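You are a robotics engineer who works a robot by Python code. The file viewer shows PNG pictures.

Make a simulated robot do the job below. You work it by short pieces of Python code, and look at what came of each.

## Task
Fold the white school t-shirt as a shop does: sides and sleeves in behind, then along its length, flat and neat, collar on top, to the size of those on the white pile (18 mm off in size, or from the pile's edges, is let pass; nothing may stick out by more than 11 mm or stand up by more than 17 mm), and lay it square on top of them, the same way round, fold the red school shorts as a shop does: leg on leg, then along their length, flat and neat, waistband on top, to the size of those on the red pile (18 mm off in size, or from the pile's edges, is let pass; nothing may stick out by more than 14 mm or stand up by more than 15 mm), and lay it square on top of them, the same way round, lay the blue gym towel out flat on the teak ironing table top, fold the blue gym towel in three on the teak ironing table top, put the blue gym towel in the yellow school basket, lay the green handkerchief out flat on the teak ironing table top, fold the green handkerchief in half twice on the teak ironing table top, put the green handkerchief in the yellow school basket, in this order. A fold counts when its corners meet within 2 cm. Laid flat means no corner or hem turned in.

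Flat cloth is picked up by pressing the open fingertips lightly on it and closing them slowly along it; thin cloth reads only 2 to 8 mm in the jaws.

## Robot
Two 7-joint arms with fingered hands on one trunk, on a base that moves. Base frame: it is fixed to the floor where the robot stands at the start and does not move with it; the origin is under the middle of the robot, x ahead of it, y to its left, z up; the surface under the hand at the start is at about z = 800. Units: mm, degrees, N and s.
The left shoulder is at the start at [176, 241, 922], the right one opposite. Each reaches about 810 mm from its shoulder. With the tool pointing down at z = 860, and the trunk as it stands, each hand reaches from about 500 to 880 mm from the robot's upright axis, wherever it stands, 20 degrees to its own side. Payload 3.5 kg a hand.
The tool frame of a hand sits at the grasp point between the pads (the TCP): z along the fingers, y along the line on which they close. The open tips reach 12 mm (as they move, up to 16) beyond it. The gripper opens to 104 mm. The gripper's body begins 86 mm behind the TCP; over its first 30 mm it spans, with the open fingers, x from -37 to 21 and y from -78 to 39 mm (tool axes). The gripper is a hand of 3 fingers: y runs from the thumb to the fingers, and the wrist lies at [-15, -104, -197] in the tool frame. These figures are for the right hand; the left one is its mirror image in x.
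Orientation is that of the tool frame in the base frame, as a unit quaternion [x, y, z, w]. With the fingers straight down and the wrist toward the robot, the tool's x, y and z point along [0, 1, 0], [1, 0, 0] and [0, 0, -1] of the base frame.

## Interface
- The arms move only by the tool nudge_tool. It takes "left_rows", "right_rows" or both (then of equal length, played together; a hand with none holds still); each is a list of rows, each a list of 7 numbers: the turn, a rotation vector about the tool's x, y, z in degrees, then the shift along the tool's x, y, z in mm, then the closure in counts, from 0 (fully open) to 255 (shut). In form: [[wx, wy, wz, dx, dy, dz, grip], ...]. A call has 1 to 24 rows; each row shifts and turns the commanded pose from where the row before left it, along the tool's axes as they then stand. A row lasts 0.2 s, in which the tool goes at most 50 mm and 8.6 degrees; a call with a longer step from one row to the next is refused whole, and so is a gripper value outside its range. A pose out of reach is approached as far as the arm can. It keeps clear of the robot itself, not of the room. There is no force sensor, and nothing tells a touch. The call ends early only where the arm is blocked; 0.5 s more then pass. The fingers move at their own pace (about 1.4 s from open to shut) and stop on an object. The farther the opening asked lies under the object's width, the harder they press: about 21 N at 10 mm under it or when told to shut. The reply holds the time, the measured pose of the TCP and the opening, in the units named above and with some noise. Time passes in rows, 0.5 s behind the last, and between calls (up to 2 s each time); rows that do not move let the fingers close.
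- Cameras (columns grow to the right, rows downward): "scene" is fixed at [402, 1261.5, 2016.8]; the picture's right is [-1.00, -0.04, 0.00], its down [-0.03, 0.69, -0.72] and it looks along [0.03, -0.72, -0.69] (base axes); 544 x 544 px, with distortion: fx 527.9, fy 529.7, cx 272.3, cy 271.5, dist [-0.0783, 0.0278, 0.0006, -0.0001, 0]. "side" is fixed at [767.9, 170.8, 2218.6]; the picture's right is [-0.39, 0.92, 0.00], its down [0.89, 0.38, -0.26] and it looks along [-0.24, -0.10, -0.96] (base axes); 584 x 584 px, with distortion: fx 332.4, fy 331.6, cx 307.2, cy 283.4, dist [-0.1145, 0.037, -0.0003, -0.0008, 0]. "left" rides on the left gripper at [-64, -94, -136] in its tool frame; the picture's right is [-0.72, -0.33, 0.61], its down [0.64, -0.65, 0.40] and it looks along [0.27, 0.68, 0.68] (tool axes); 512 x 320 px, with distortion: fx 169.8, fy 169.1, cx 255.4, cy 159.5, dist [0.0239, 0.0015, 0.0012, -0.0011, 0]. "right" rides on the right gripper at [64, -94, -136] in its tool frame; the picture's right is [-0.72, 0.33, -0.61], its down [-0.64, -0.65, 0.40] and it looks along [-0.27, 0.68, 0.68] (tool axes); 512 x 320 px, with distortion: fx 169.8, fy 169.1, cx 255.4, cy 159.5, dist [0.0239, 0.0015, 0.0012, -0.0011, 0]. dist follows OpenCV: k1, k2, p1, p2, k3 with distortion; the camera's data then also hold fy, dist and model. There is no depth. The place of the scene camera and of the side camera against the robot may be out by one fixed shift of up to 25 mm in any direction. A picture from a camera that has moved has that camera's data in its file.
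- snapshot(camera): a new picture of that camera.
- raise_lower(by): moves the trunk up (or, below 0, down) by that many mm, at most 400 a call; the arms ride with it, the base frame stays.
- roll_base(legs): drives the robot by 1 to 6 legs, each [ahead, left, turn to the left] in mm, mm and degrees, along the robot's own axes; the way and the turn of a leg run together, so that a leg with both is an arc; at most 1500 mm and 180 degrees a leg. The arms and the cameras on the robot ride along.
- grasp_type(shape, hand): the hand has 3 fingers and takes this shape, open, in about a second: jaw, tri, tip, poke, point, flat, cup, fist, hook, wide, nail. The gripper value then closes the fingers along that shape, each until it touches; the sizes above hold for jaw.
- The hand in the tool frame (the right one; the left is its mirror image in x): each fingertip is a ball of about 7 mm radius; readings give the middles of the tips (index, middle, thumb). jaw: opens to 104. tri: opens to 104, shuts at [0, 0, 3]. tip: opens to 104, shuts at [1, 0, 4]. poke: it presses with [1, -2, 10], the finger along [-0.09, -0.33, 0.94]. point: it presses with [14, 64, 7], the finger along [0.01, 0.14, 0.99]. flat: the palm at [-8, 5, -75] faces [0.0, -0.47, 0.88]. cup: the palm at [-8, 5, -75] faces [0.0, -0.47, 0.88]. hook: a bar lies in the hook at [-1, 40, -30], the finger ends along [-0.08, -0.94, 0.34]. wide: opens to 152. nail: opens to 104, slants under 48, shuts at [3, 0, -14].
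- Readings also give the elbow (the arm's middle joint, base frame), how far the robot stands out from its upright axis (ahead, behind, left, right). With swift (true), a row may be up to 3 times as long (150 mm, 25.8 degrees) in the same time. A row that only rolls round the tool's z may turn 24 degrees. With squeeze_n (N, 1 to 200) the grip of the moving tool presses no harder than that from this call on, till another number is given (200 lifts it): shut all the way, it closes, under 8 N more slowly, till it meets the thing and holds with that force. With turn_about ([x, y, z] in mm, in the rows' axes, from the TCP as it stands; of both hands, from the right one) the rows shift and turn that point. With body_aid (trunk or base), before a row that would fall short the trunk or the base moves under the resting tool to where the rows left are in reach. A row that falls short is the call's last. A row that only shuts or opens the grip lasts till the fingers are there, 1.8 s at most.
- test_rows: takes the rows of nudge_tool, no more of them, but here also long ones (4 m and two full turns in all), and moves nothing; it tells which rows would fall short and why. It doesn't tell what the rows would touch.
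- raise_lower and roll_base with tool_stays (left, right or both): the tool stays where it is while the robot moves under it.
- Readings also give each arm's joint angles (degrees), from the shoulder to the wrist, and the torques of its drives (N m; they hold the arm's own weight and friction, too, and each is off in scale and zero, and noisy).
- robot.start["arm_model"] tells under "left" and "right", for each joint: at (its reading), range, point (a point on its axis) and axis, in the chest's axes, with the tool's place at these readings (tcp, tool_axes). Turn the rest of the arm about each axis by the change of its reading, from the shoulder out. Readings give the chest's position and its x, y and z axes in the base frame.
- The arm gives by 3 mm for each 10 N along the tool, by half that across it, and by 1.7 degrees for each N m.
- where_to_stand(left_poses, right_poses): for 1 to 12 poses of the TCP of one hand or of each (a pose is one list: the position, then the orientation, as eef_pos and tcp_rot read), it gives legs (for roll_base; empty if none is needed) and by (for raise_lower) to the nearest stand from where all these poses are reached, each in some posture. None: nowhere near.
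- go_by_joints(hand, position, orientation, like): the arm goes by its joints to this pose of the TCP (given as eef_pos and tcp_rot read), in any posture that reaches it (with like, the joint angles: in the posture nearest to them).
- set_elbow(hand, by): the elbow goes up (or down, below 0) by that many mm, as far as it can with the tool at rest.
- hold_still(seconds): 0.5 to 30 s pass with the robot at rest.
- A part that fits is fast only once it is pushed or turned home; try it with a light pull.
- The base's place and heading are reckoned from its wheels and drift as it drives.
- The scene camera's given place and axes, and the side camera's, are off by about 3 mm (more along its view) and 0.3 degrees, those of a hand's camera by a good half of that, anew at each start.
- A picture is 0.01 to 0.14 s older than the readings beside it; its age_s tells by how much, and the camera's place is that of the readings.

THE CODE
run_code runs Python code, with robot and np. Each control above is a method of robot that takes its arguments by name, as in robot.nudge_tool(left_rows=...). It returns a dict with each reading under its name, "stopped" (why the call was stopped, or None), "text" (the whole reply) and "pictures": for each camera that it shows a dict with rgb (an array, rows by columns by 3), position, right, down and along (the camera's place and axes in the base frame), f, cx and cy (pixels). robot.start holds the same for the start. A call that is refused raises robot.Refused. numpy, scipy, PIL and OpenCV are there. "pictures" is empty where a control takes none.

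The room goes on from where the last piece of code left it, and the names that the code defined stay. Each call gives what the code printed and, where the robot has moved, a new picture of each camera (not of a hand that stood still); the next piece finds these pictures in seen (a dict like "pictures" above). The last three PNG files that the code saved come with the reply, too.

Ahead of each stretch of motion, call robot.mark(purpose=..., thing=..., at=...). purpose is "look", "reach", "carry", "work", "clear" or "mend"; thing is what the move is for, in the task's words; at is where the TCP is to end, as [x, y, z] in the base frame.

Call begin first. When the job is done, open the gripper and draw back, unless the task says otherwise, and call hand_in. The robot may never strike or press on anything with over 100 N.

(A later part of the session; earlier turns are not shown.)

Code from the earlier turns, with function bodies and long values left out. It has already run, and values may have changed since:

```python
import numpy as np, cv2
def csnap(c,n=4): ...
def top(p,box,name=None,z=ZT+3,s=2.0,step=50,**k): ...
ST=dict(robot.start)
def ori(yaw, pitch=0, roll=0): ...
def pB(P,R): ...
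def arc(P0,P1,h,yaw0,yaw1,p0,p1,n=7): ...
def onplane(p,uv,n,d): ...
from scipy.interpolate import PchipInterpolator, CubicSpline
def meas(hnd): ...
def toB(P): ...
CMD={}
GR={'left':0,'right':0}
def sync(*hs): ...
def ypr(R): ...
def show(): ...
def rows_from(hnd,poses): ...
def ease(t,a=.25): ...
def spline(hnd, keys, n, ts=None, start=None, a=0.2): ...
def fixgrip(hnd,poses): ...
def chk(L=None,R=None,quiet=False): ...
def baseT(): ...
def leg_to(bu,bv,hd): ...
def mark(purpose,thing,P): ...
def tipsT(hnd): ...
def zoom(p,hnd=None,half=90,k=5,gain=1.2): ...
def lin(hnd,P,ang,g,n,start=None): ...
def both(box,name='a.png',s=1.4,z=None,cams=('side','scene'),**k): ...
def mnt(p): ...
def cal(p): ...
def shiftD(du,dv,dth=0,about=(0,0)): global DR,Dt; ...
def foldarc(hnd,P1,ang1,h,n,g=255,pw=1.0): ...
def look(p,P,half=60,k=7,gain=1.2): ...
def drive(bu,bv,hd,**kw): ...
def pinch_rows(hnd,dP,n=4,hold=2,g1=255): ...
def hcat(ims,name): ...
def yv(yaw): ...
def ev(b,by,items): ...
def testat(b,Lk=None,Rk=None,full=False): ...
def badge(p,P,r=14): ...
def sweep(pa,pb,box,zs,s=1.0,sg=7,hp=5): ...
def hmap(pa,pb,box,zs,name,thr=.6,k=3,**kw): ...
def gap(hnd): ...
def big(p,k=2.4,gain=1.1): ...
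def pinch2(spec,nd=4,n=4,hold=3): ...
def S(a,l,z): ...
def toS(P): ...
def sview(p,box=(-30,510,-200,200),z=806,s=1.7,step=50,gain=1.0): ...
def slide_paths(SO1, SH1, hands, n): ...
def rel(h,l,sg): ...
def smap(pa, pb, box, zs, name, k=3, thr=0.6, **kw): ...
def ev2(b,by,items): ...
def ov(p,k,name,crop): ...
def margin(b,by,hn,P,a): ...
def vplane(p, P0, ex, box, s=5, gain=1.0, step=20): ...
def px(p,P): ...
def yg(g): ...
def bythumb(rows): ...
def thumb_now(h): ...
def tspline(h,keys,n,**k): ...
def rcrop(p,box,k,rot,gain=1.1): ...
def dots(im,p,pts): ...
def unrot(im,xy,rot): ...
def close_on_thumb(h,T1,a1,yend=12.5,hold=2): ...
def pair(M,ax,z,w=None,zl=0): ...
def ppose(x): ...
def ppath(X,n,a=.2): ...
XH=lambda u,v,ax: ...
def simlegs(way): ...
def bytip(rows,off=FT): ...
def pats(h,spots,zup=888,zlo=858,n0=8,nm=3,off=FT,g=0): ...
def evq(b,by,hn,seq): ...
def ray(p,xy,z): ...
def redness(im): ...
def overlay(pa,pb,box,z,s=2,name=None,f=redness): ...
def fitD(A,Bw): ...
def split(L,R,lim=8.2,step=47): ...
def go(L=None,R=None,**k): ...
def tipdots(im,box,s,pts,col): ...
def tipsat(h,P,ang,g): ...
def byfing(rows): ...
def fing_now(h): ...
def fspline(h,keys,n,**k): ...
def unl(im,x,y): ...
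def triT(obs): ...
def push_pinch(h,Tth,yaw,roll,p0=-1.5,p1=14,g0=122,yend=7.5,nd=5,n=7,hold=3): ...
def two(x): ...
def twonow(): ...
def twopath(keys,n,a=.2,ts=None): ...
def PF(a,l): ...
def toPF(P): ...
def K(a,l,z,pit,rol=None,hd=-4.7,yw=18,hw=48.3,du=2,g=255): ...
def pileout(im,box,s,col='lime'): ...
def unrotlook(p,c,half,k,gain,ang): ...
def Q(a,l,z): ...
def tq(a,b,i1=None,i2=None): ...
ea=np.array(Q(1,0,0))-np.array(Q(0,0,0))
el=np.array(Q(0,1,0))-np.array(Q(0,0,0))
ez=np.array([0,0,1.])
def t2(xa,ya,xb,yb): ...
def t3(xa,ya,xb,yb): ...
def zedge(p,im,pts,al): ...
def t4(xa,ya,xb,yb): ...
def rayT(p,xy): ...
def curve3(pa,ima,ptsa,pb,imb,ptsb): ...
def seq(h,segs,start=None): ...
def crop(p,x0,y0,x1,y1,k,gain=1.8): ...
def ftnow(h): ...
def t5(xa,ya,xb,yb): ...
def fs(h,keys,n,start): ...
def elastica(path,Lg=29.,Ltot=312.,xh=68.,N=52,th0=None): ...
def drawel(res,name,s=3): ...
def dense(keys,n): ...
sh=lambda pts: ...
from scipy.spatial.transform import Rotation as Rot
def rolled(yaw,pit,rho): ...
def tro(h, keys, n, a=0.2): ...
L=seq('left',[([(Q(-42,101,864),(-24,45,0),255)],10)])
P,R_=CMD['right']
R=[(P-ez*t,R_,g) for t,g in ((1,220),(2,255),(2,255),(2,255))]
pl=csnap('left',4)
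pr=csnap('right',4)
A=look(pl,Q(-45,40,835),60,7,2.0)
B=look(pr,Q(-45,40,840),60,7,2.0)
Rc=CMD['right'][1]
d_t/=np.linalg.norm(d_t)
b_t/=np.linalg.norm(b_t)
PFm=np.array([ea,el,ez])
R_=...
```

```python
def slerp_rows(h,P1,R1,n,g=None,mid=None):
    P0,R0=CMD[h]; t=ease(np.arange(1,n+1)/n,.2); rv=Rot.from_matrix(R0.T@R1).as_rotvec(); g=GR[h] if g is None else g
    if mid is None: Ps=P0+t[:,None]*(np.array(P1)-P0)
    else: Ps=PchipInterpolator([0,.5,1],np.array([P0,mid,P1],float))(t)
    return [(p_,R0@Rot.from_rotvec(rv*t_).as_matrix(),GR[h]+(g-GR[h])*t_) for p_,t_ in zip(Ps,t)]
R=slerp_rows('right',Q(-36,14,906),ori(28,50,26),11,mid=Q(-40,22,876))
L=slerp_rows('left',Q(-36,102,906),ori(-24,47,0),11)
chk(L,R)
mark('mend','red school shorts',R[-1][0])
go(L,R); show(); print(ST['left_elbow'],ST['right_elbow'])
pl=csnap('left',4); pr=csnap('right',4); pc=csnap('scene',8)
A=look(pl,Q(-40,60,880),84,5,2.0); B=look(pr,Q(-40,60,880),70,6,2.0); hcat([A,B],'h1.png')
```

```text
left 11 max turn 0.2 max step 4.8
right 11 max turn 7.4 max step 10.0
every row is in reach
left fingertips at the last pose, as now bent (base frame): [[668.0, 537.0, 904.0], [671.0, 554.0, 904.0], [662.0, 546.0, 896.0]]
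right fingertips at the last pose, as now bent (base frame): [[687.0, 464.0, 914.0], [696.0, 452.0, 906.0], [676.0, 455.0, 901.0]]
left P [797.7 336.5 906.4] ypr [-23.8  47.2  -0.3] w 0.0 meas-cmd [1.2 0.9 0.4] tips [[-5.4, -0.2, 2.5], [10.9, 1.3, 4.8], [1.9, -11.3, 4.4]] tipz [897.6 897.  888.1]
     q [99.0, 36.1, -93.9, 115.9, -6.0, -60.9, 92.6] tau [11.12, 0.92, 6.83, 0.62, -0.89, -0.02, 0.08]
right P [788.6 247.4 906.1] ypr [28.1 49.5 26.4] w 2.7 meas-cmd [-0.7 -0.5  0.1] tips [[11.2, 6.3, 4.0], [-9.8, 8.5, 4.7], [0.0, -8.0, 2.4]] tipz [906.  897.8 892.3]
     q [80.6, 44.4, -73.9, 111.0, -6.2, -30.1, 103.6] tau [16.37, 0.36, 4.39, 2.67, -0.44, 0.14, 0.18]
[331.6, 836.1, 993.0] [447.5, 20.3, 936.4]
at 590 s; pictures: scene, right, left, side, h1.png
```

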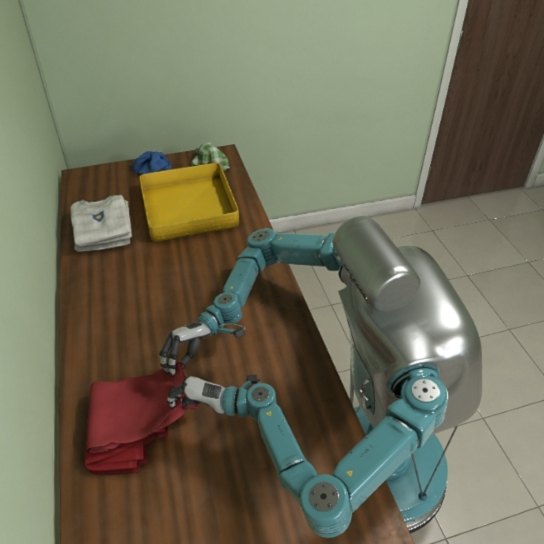

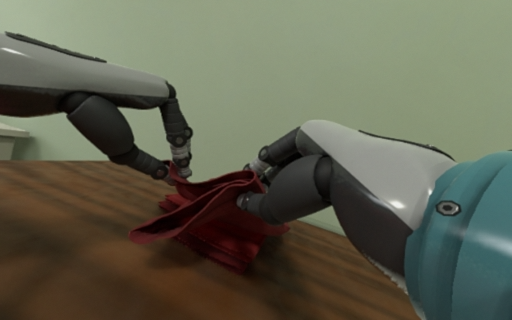

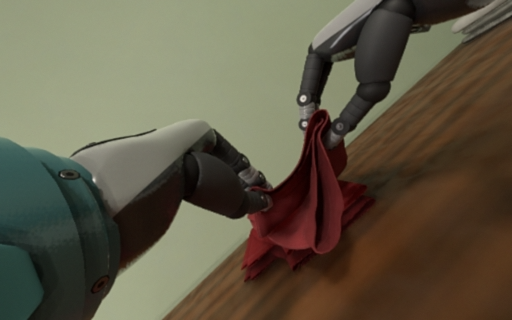

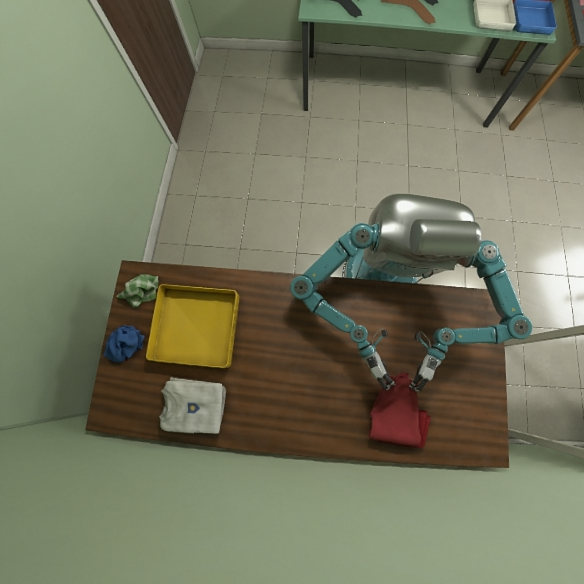

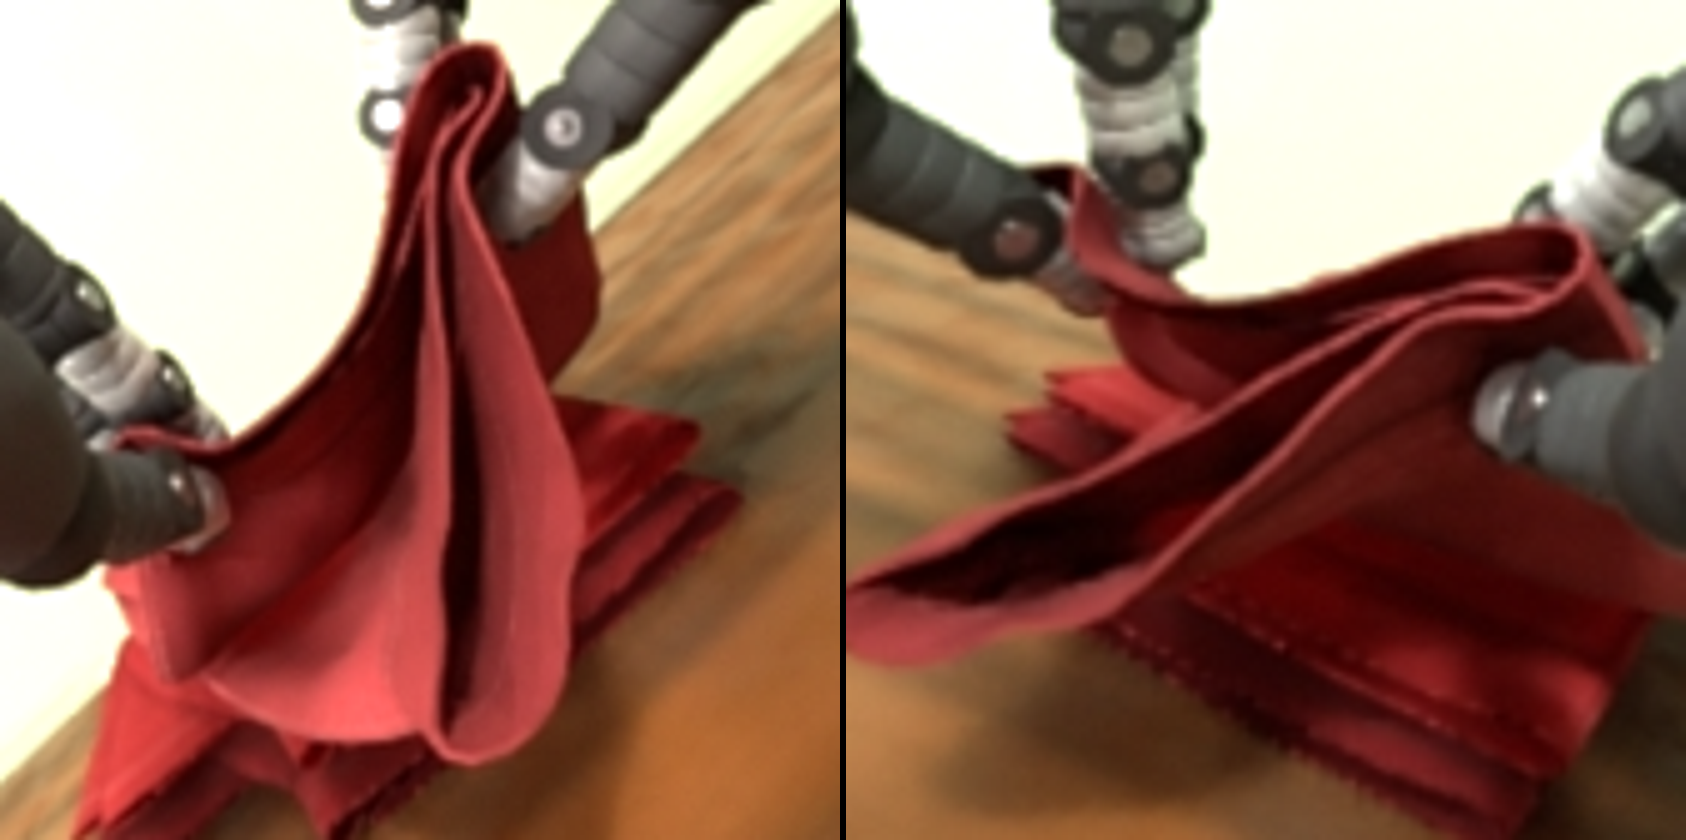

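```python
A=crop(pl,225,90,385,270,5); B=crop(pr,120,150,290,270,6); hcat([A,B],'h1.png'); print(A.size,B.size)
ps=csnap('side',8)
i1=top(ps,(720,900,190,400),z=880,s=4.3,step=20,gain=1.6); i2=top(pc,(720,900,190,400),z=870,s=4.3,step=20,gain=1.6); hcat([i1,i2],'h2.png')
```

```text
(800, 900) (1020, 720)
at 590 s; pictures: h1.png, h2.png
```

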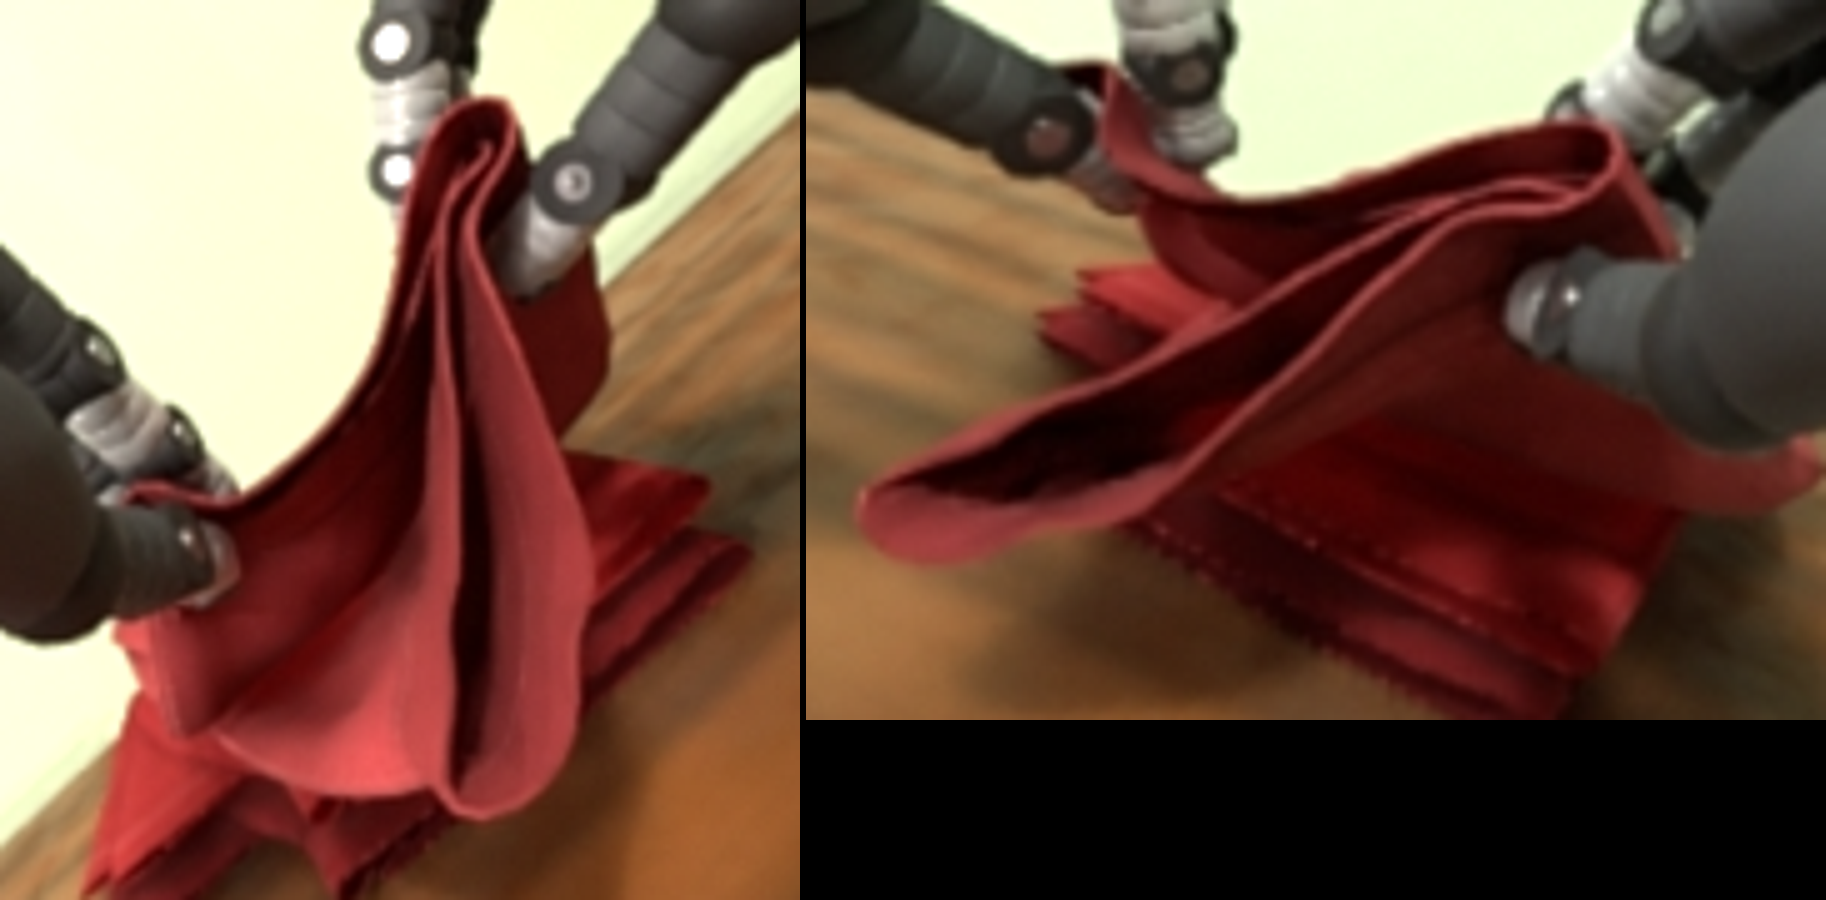

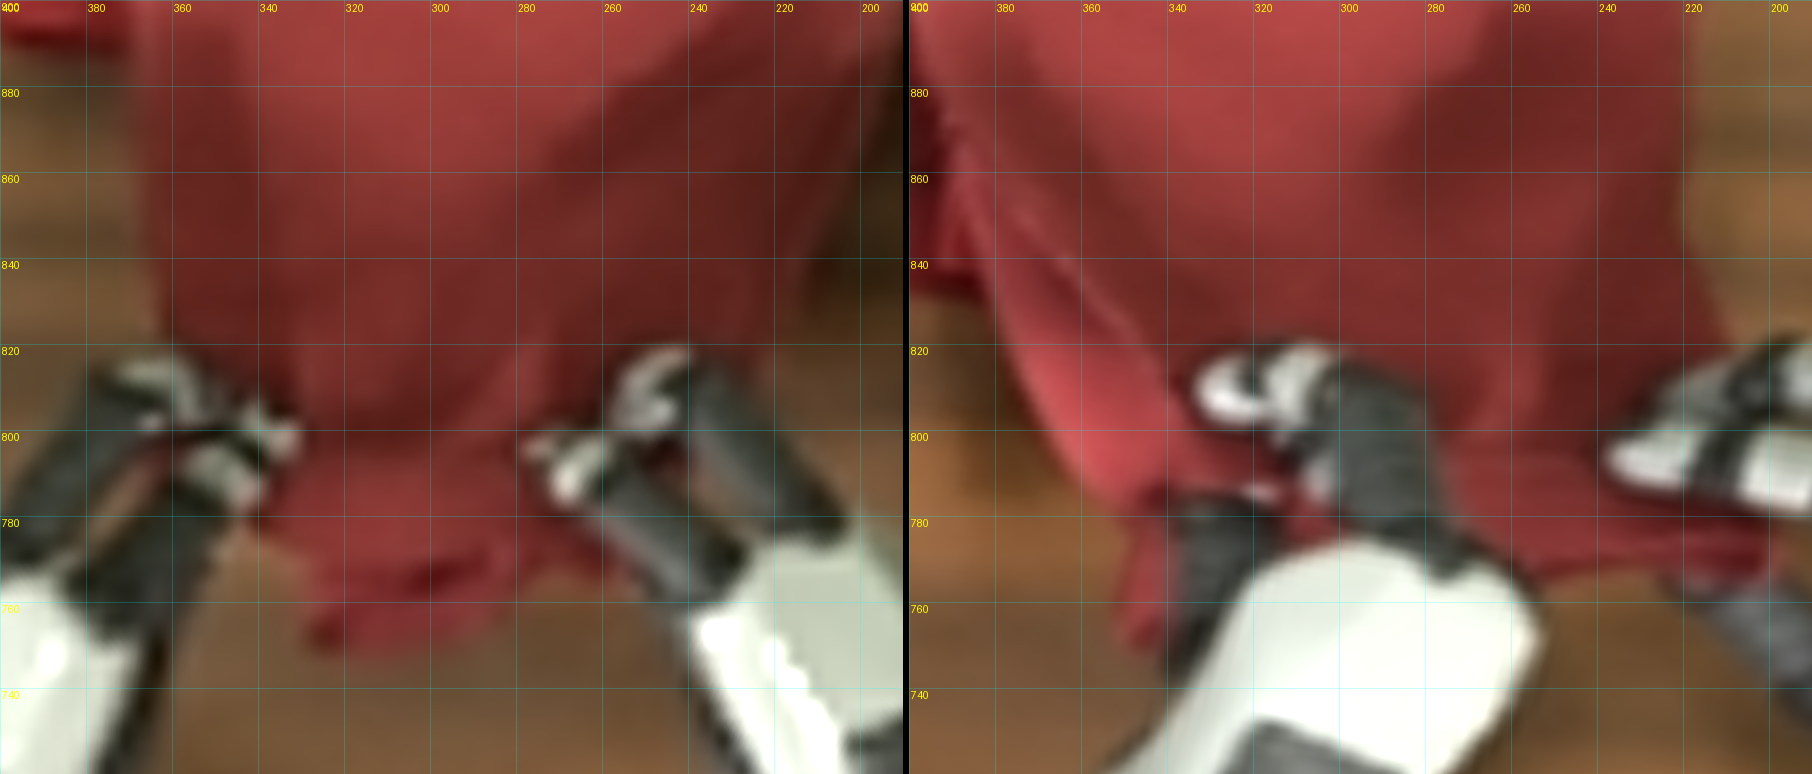

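```python
W=806
for nm,c in dict(Icorner=(452,800,868-W,500),Ilow=(500,815,930-W,565),kink=(592,590,1140-W,518),apex=(505,105,1618-W,150),Oedge=(250,500,1215-W,200)).items(): print(nm,t4(*c))
```

```text
Icorner (array([-83.4,  97.2, 853.1]), array([3.7, 3.7]))
Ilow (array([-73.2,  93.1, 840.3]), array([4.1, 4.1]))
kink (array([-72.5,  59.3, 858.4]), array([1.5, 1.5]))
apex (array([-55.1,   6.9, 928.2]), array([1.2, 1.2]))
Oedge (array([-33.4,  89.7, 896.5]), array([3.2, 3.2]))
at 590 s; pictures: none, as the robot has not moved
```

```python
aW=(-22,50,0)
L=seq('left',[([(Q(-69,90,873),aW,255)],6)])
P,R_,g=L[-1]; T1=P+R_@np.array([0,-8,3.]); t1=toPF(T1[:2]); print(t1,T1[2])
L+=bythumb(seq('left',[([(T1,aW,185)],2,0),([(Q(-88,101,863),aW,135),(Q(-106,108,848),aW,85),(Q(-102,104,829),aW,60)],7)],start=(T1,aW,255)))
chk(L,None)
go(L,None); show(); print(ST['left_elbow'],ST['right_elbow'])
pl=csnap('left',4); pr=csnap('right',4); pc=csnap('scene',8); ps=csnap('side',8)
A=look(pl,Q(-60,65,870),70,6,2.0); B=look(pr,Q(-60,65,870),84,5,2.0); hcat([A,B],'h1.png')
```

```text
[-71.71549968  90.84578397] 864.9432816259886
left 15 max turn 0.8 max step 10.0
every row is in reach
left fingertips at the last pose, as now bent (base frame): [[631.0, 523.0, 865.0], [634.0, 540.0, 866.0], [626.0, 532.0, 856.0]]
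left P [758.2 333.7 867.2] ypr [-21.8  49.9   0.1] w 79.4 meas-cmd [ 1.2  1.2 -0.1] tips [[-5.9, 46.6, 4.5], [11.0, 45.5, 4.1], [-0.1, -47.0, 2.5]] tipz [893.  892.4 822.6]
     q [91.3, 34.7, -97.0, 121.3, -18.9, -71.1, 95.9] tau [10.68, 0.57, 5.97, 1.81, -0.86, -0.12, 0.07]
right P [788.5 247.5 906. ] ypr [28.  49.7 26.2] w 2.3 meas-cmd [-0.8 -0.5 -0. ] tips [[11.2, 6.3, 4.0], [-9.8, 8.5, 4.7], [0.2, -9.5, 2.1]] tipz [905.9 897.8 891.4]
     q [80.5, 44.3, -73.9, 110.9, -6.3, -30.1, 103.6] tau [16.97, 1.12, 4.48, 2.66, -0.41, 0.26, 0.21]
[329.8, 830.5, 959.3] [447.5, 20.3, 936.4]
at 593 s; pictures: scene, left, side, h1.png
```

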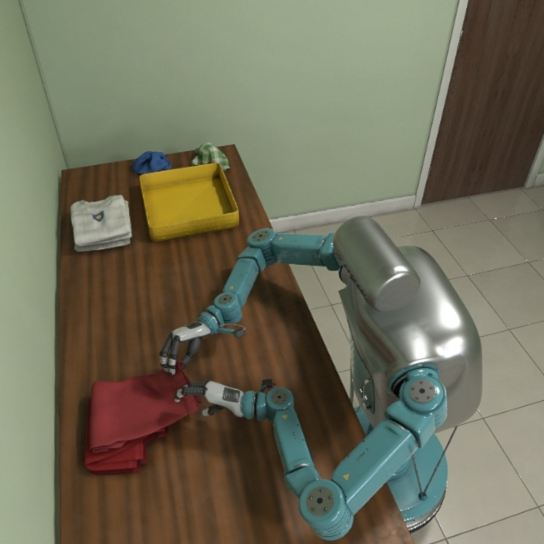

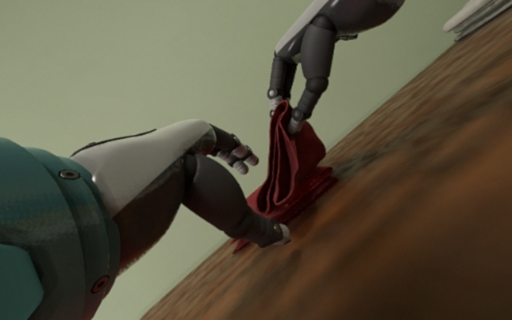

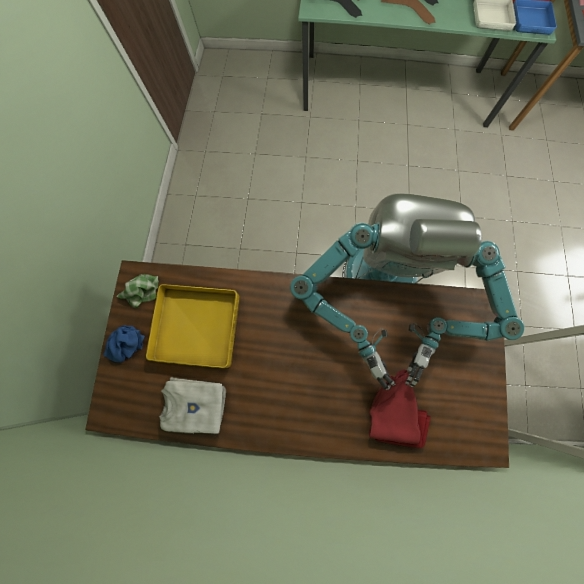

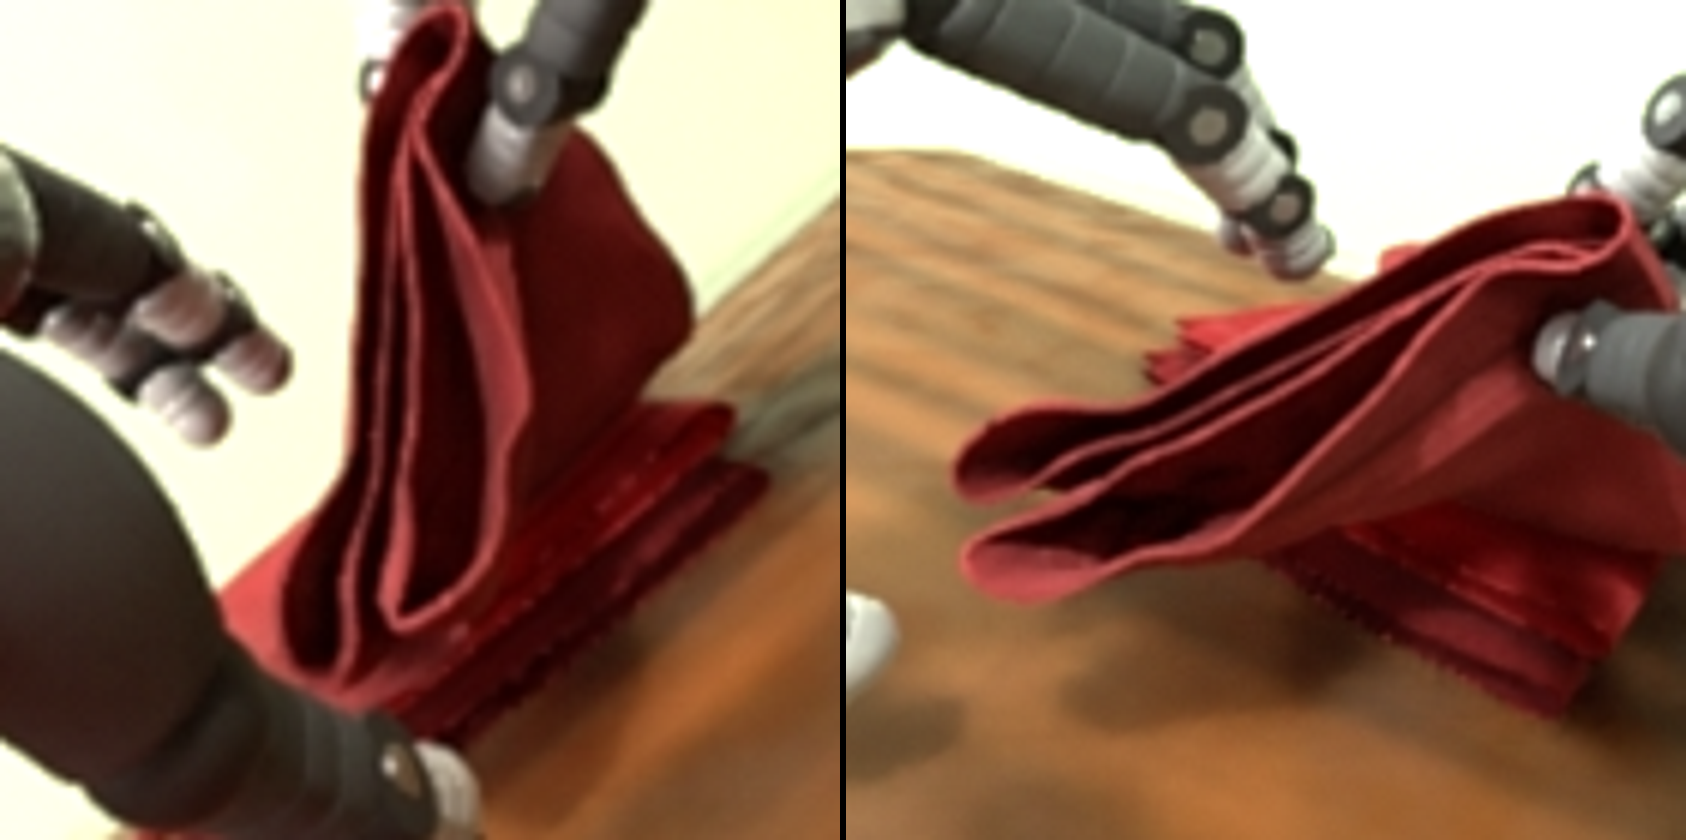

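```python
W=846
for nm,c in dict(Icorner=(392,622,968-W,555),Ilow=(455,595,1035-W,598),Ocorner=(300,668,955-W,470),Olow=(345,672,985-W,500),Otop=(285,575,990-W,425),ply4kink=(500,530,1130-W,565),ply4k2=(530,410,1250-W,520)).items(): print(nm,t4(*c))
i1=top(ps,(720,900,190,400),z=860,s=4.3,step=20,gain=1.6); i2=top(pc,(720,900,190,400),z=858,s=4.3,step=20,gain=1.6); hcat([i1,i2],'h2.png')
```

```text
Icorner (array([-95.6,  90.5, 851.3]), array([2.2, 2.2]))
Ilow (array([-90.9,  80.2, 846.8]), array([3., 3.]))
Ocorner (array([-87.1, 107.4, 854.9]), array([0.7, 0.7]))
Olow (array([-83.7, 102.9, 849.4]), array([0.5, 0.5]))
Otop (array([-89.6,  99.6, 867.3]), array([1., 1.]))
ply4kink (array([-83. ,  69.4, 850.4]), array([0.5, 0.5]))
ply4k2 (array([-77.1,  52.3, 861.9]), array([0.4, 0.4]))
at 593 s; pictures: h2.png
```

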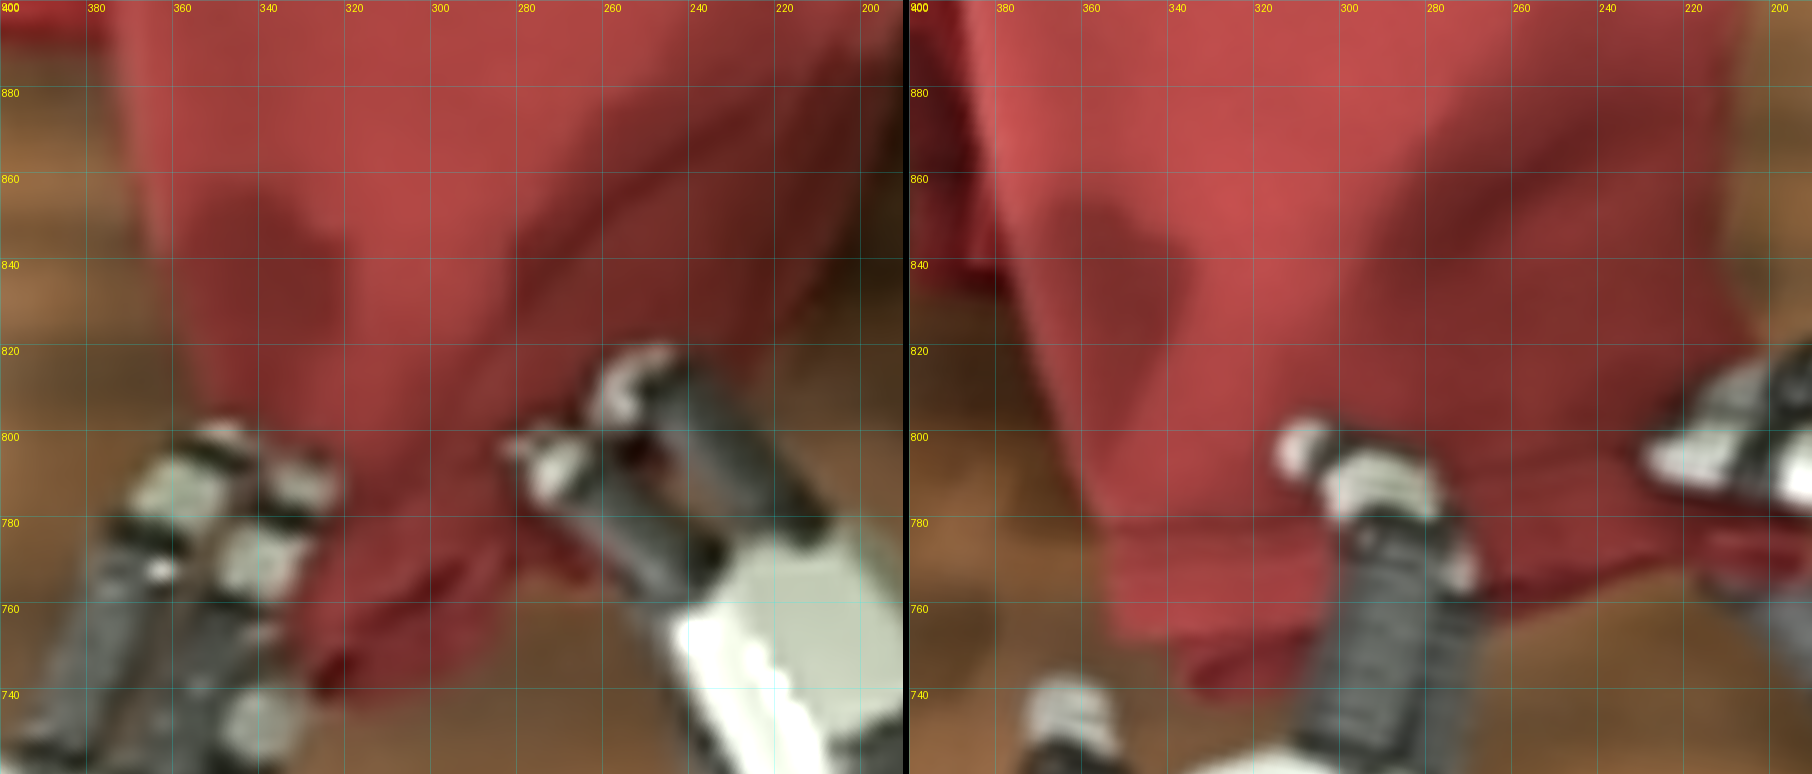

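```python
L=tro('left',[(thumb_now('left'),(-22,50,0),60),(Q(-90,90,824),(-22,50,12),90),(Q(-76,81,824),(-22,50,18),100),(Q(-75,81,842),(-22,50,18),120)],9)
aX=ypr(L[-1][1]); T0=np.array(Q(-75,81,842)); T1=np.array(Q(-73,82,853)); R_=L[-1][1]
for i,g in enumerate((154,188,222,255,255,255)):
    t=min(1,(i+1)/3); L.append((T0+(T1-T0)*t-R_@np.array([0,-max(11,yg(g)),3.]),R_,g))
chk(L,None)
mark('mend','red school shorts',L[-1][0])
go(L,None); show(); print(ST['left_elbow'],ST['right_elbow'])
pl=csnap('left',4); pr=csnap('right',4); pc=csnap('scene',8); ps=csnap('side',8)
A=look(pl,Q(-60,65,875),70,6,2.0); B=look(pr,Q(-60,65,875),84,5,2.0); hcat([A,B],'h1.png')
```

```text
left 15 max turn 4.0 max step 9.1
every row is in reach
left fingertips at the last pose, as now bent (base frame): [[672.0, 524.0, 895.0], [670.0, 541.0, 891.0], [611.0, 508.0, 827.0]]
left P [765.3 321.3 862.6] ypr [ -9.8  48.8 -13.5] w 0.1 meas-cmd [ 2.   1.1 -0.3] tips [[-6.8, 6.8, 5.1], [11.1, 4.6, 4.7], [0.7, -13.2, 3.8]] tipz [858.9 853.4 843.4]
     q [84.5, 26.1, -90.6, 116.4, -19.1, -83.9, 103.7] tau [10.25, 0.02, 5.57, 1.45, -0.69, -0.17, 0.01]
right P [788.3 248.  906. ] ypr [28.  49.6 26.2] w 2.3 meas-cmd [-0.9  0.1 -0. ] tips [[11.2, 6.3, 4.0], [-9.8, 8.5, 4.7], [0.2, -9.5, 2.1]] tipz [905.9 897.7 891.4]
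     q [80.5, 44.3, -73.9, 110.9, -6.3, -30.1, 103.6] tau [17.17, 0.74, 4.99, 2.15, -0.49, -0.07, 0.21]
[345.1, 790.5, 920.5] [447.5, 20.3, 936.4]
at 597 s; pictures: scene, left, side, h1.png
```

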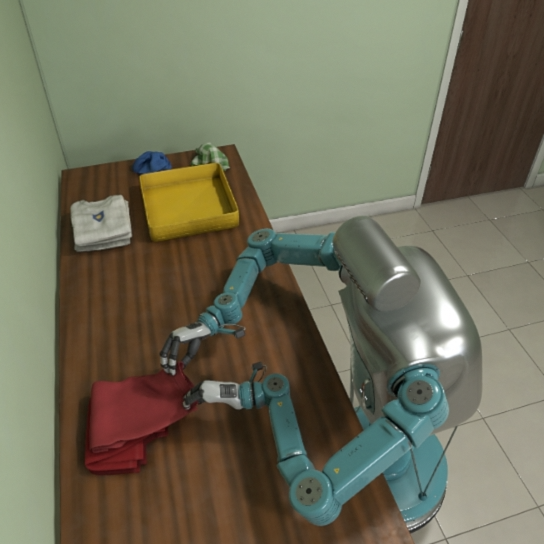

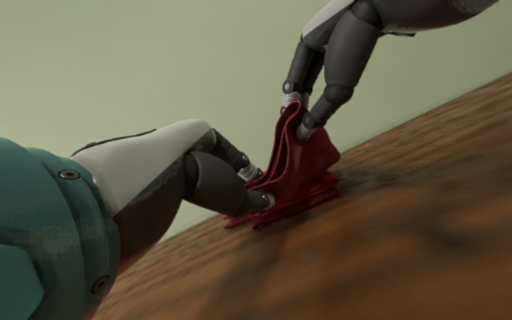

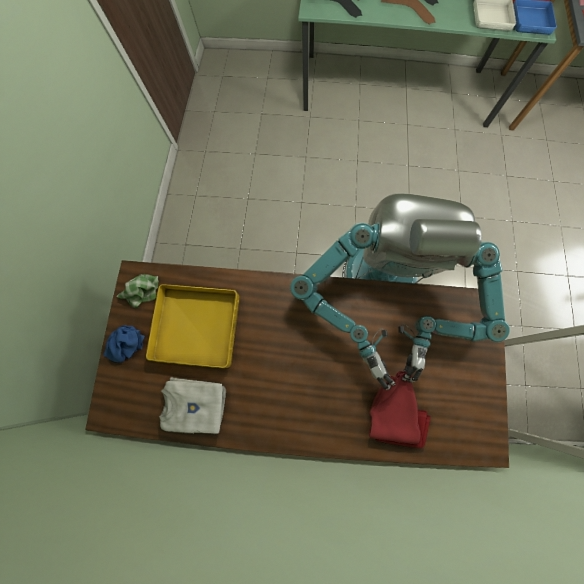

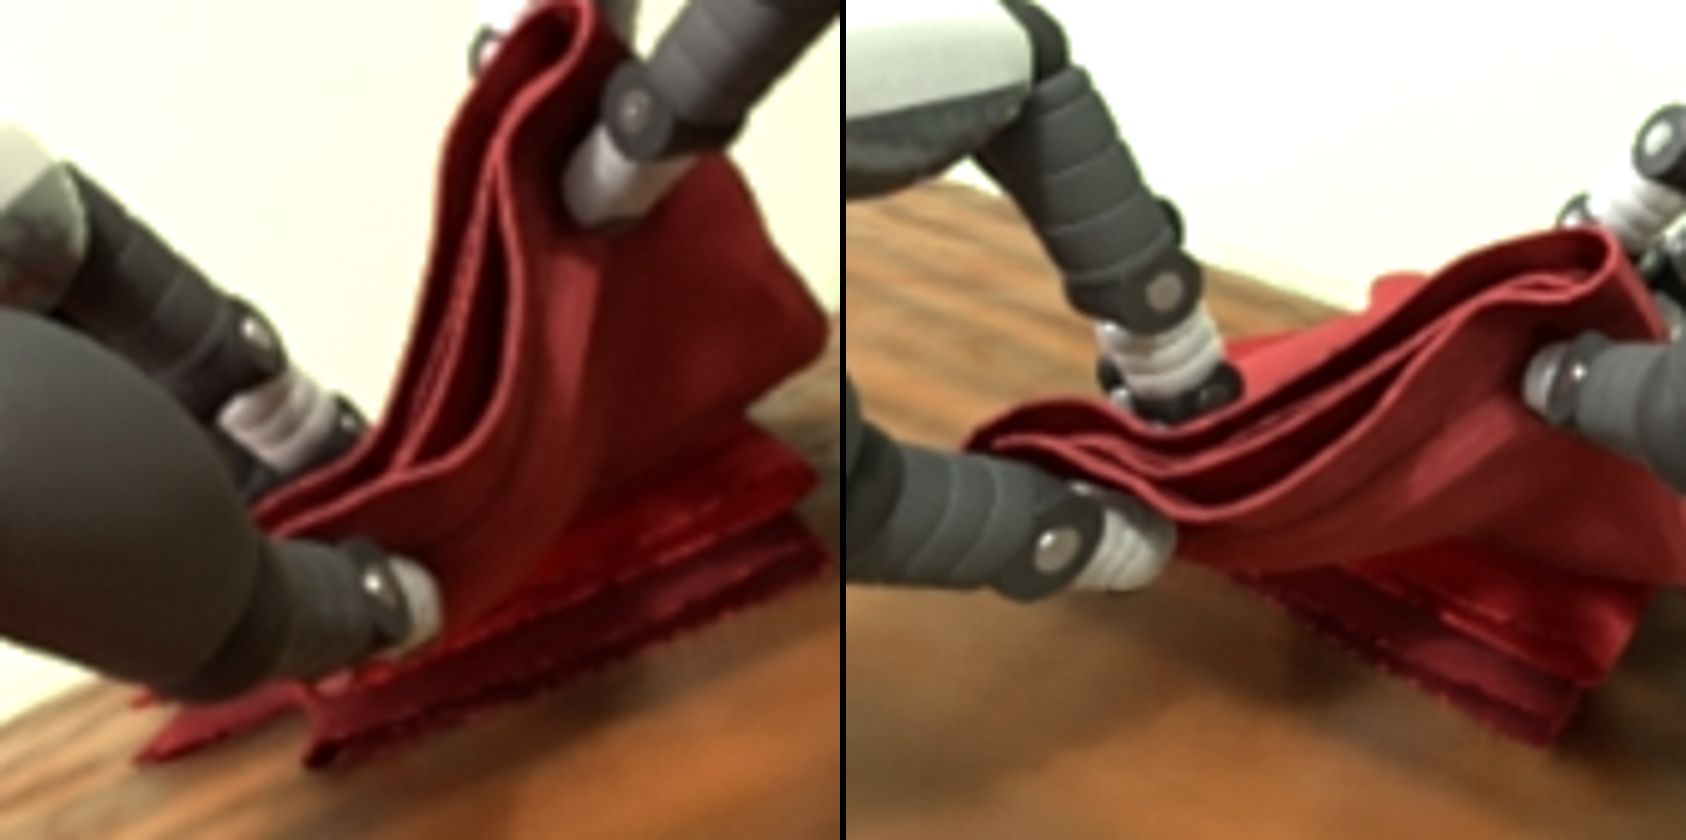

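```python
RL0=ori(-29,51,0); RR0=ori(27,51,32)
def both_at(a_,z_,dp=0,lc=66.,hw=45.,da=0.,dz=0.):
    Rp=Rot.from_rotvec(-np.radians(dp)*el).as_matrix()
    return (np.array(Q(a_+da,lc+hw,z_+dz)),Rp@RL0,255),(np.array(Q(a_-da,lc-hw,z_-dz)),Rp@RR0,255)
keys=[(20,1000,0),(45,1142,-8),(120,1090,-3),(200,1010,4),(212,978,4),(170,955,0),(95,912,-2),(45,868,-2),(24,848,-2)]
LL=[both_at(*k)[0] for k in keys]; RR=[both_at(*k)[1] for k in keys]
chk(LL,RR)
print(np.round(ypr(both_at(0,0,4)[0][1]),1))
path=dense([(105,272,52),(200,180,58),(210,150,58),(170,125,55),(95,82,53),(48,40,53),(24,18,53)],18); res=elastica(path,Ltot=298.,xh=72.)
for p_,r_ in zip(path,res): print(p_.round(0),'H %.0f tip %.0f lie %.0f'%(r_['H'],r_['tip'],r_['lie']),r_['belly'])
```

```text
left 9 max turn 23.1 max step 165.0
right 9 max turn 8.0 max step 144.2
left hand would fall short: row 5 (row 5: the arm is stretched; short by 15.0 mm and 0.0 degrees; another posture of the arm reaches the last pose; with body_aid the robot looks for a place from which the rows are in reach)
right hand would fall short: row 4, 5 (row 4: the arm is stretched; short by 23.0 mm and 1.0 degrees; another posture of the arm reaches the last pose; with body_aid the robot looks for a place from which the rows are in reach)
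left fingertips at the last pose, as now bent (base frame): [[729.0, 557.0, 849.0], [731.0, 577.0, 847.0], [719.0, 565.0, 837.0]]
right fingertips at the last pose, as now bent (base frame): [[739.0, 485.0, 855.0], [753.0, 473.0, 845.0], [733.0, 474.0, 841.0]]
[-28.9  54.6   1.6]
[105. 272.  52.] H -5 tip 119 lie 6 False
[128. 260.  54.] H 2 tip 136 lie 17 False
[148. 245.  55.] H 6 tip 156 lie 29 False
[165. 229.  57.] H 7 tip 174 lie 46 False
[180. 212.  57.] H 7 tip 189 lie 63 False
[193. 194.  58.] H 3 tip 203 lie 80 False
[203. 174.  58.] H -2 tip 216 lie 103 False
[210. 151.  58.] H -10 tip 232 lie 126 False
[198. 138.  57.] H -21 tip 237 lie 143 False
[173. 126.  55.] H -27 tip 235 lie 143 False
[152. 115.  54.] H -28 tip 233 lie 143 False
[132. 104.  54.] H -26 tip 228 lie 143 False
[112.  93.  53.] H -21 tip 221 lie 138 False
[93. 80. 53.] H -13 tip 213 lie 132 False
[75. 65. 53.] H -1 tip 200 lie 120 True
[58. 49. 53.] H -2 tip 198 lie 115 True
[41. 34. 53.] H -4 tip 193 lie 109 True
[24. 18. 53.] H -4 tip 187 lie 103 True
at 597 s; pictures: scene, side
```

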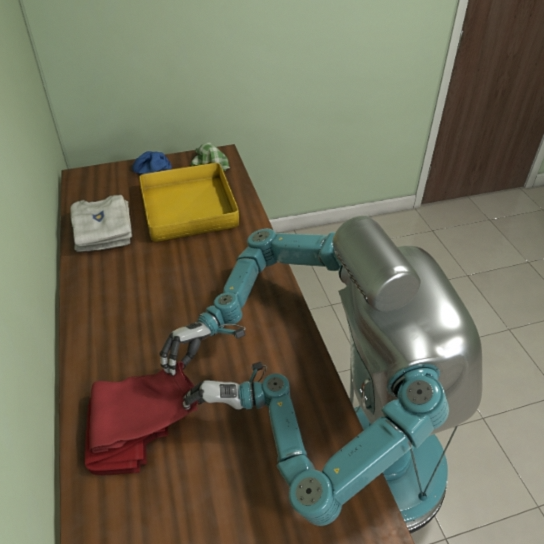

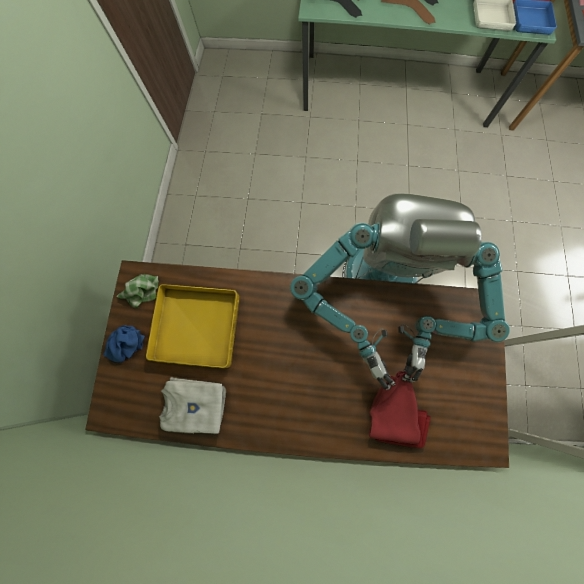

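```python
path=dense([(100,274,52),(150,240,56),(176,200,58),(182,160,58),(155,120,55),(95,82,53),(48,40,53),(24,18,53)],20); res=elastica(path,Ltot=298.,xh=72.)
for p_,r_ in zip(path,res): print(p_.round(0),'H %.0f tip %.0f lie %.0f'%(r_['H'],r_['tip'],r_['lie']),r_['belly'])
drawel(res,'h1.png',2)
RL0=ori(-25,51,0); RR0=ori(22,51,28)
keys=[(20,1000,0),(45,1142,-8),(150,1070,3),(176,1030,5),(182,990,5),(155,950,2),(95,912,-2),(45,868,-2),(24,848,-2)]
LL=[both_at(*k)[0] for k in keys]; RR=[both_at(*k)[1] for k in keys]
chk(LL,RR)
```

```text
[100. 274.  52.] H -6 tip 117 lie 6 False
[118. 265.  53.] H -1 tip 128 lie 11 False
[134. 254.  55.] H 2 tip 142 lie 23 False
[148. 242.  56.] H 4 tip 157 lie 34 False
[161. 228.  57.] H 4 tip 170 lie 46 False
[172. 211.  58.] H 1 tip 182 lie 69 False
[177. 194.  58.] H -6 tip 194 lie 86 False
[181. 174.  58.] H -13 tip 208 lie 103 False
[182. 156.  58.] H -19 tip 220 lie 126 False
[173. 139.  57.] H -25 tip 228 lie 138 False
[159. 124.  55.] H -28 tip 231 lie 143 False
[145. 112.  54.] H -27 tip 231 lie 143 False
[129. 102.  54.] H -25 tip 227 lie 143 False
[111.  92.  53.] H -20 tip 221 lie 138 False
[95. 82. 53.] H -14 tip 214 lie 132 False
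[80. 70. 53.] H -2 tip 203 lie 120 False
[66. 57. 53.] H -1 tip 199 lie 120 True
[52. 44. 53.] H -3 tip 196 lie 115 True
[38. 31. 53.] H -4 tip 192 lie 109 True
[24. 18. 53.] H -4 tip 187 lie 103 True
left 9 max turn 20.1 max step 165.0
right 9 max turn 11.0 max step 144.2
every row is in reach
left fingertips at the last pose, as now bent (base frame): [[730.0, 557.0, 849.0], [730.0, 577.0, 847.0], [720.0, 565.0, 837.0]]
right fingertips at the last pose, as now bent (base frame): [[739.0, 485.0, 855.0], [753.0, 472.0, 846.0], [733.0, 474.0, 841.0]]
at 597 s; pictures: scene, side, h1.png
```

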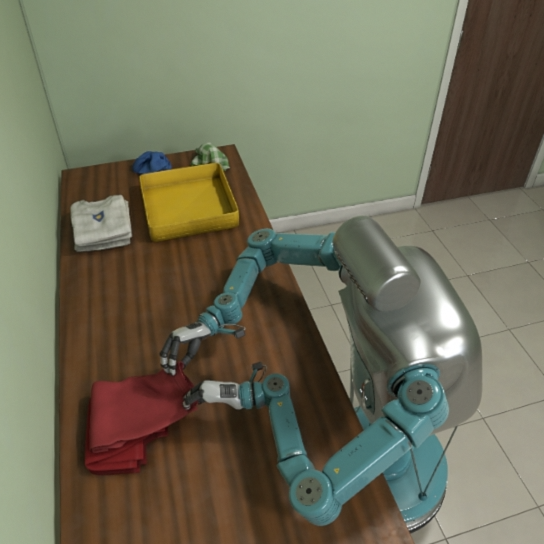

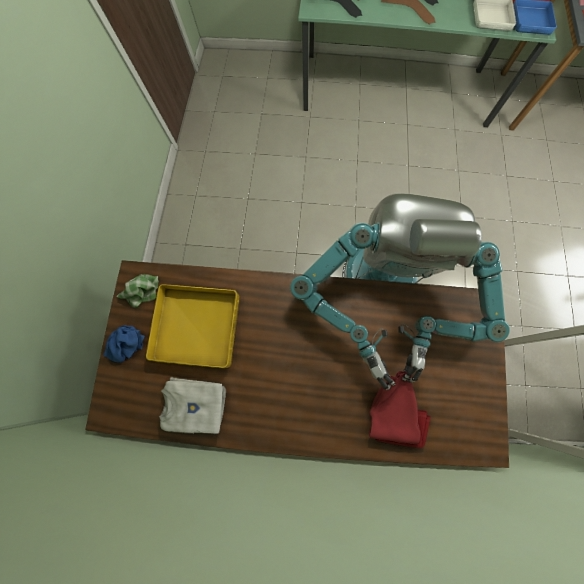

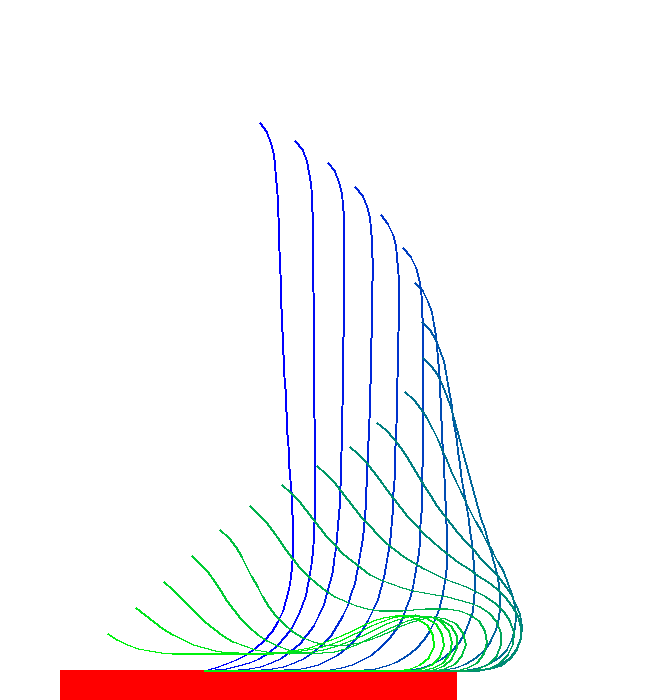

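```python
def posepath(h,poses,n,a=.2,ts=None):
    P0,R0=CMD[h]; X=np.array([np.r_[P0,0,0,0,GR[h]]]+[np.r_[P,np.degrees(Rot.from_matrix(R0.T@R_).as_rotvec()),g] for P,R_,g in poses])
    if ts is None:
        d=np.maximum(np.maximum(np.linalg.norm(np.diff(X[:,:3],axis=0),axis=1),5*np.linalg.norm(np.diff(X[:,3:6],axis=0),axis=1)),1e-3); ts=np.r_[0,np.cumsum(d)]/d.sum()
    Y=PchipInterpolator(ts,X)(ease(np.arange(1,n+1)/n,a) if a else np.arange(1,n+1)/n)
    return [(y[:3],R0@Rot.from_rotvec(np.radians(y[3:6])).as_matrix(),y[6]) for y in Y]
def bothpath(keys,n,a=.2,ts=None,**kw):
    ps_=[both_at(*k,**kw) for k in keys]
    if ts is None:
        M=np.array([(CMD['left'][0]+CMD['right'][0])/2]+[(p[0][0]+p[1][0])/2 for p in ps_]); d=np.linalg.norm(np.diff(M,axis=0),axis=1)+1e-3; ts=np.r_[0,np.cumsum(d)]/d.sum()
    return posepath('left',[p[0] for p in ps_],n,a,ts),posepath('right',[p[1] for p in ps_],n,a,ts)
L,R=bothpath([(-22,945,-3),(20,1030,-7),(48,1146,-8)],18,ts=[0,.33,.63,1])
print([round(np.linalg.norm(l[0]-r_[0])) for l,r_ in zip(L,R)])
chk(L,R)
mark('carry','red school shorts',(L[-1][0]+R[-1][0])/2)
go(L,R); show(); print(ST['left_elbow'],ST['right_elbow'])
pl=csnap('left',4); pr=csnap('right',4); pc=csnap('scene',8); ps=csnap('side',8)
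hcat([big(pl,2,1.6),big(pr,2,1.6)],'h1.png')
look(pc,Q(60,120,950),90,9,1.8).save('h2.png')
```

```text
[87, 86, 85, 86, 88, 90, 90, 90, 90, 90, 90, 90, 90, 90, 90, 90, 90, 90]
left 18 max turn 5.0 max step 22.4
right 18 max turn 1.7 max step 24.9
every row is in reach
left fingertips at the last pose, as now bent (base frame): [[752.0, 562.0, 1146.0], [753.0, 582.0, 1144.0], [741.0, 569.0, 1136.0]]
right fingertips at the last pose, as now bent (base frame): [[767.0, 491.0, 1152.0], [779.0, 477.0, 1142.0], [759.0, 480.0, 1139.0]]
left P [ 882.1  337.5 1145.1] ypr [-24.6  43.5  -3. ] w 0.1 meas-cmd [ 1.1 -0.2 -0.9] tips [[-5.5, 3.9, 5.5], [13.1, 1.2, 3.2], [-0.7, -11.6, 4.7]] tipz [1137.1 1135.9 1126.8]
     q [129.0, 27.6, -87.7, 83.9, 48.0, -44.7, 61.7] tau [13.81, 0.28, 7.0, -2.21, -0.69, 0.32, 0.04]
right P [ 875.5  247.2 1144.4] ypr [17.9 42.4 31.5] w 2.5 meas-cmd [ 1.9 -0.8 -1.6] tips [[11.2, 6.3, 4.0], [-9.8, 8.5, 4.7], [0.2, -9.5, 2.1]] tipz [1144.3 1134.2 1130.7]
     q [121.0, 29.9, -79.2, 81.6, 54.7, -38.3, 74.7] tau [20.19, -0.37, 4.27, -0.55, -0.49, 0.69, 0.19]
[340.5, 801.1, 1143.0] [482.5, 92.4, 1105.0]
(picture shrunk)
at 602 s; pictures: scene, right, left, side, h1.png, h2.png
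```

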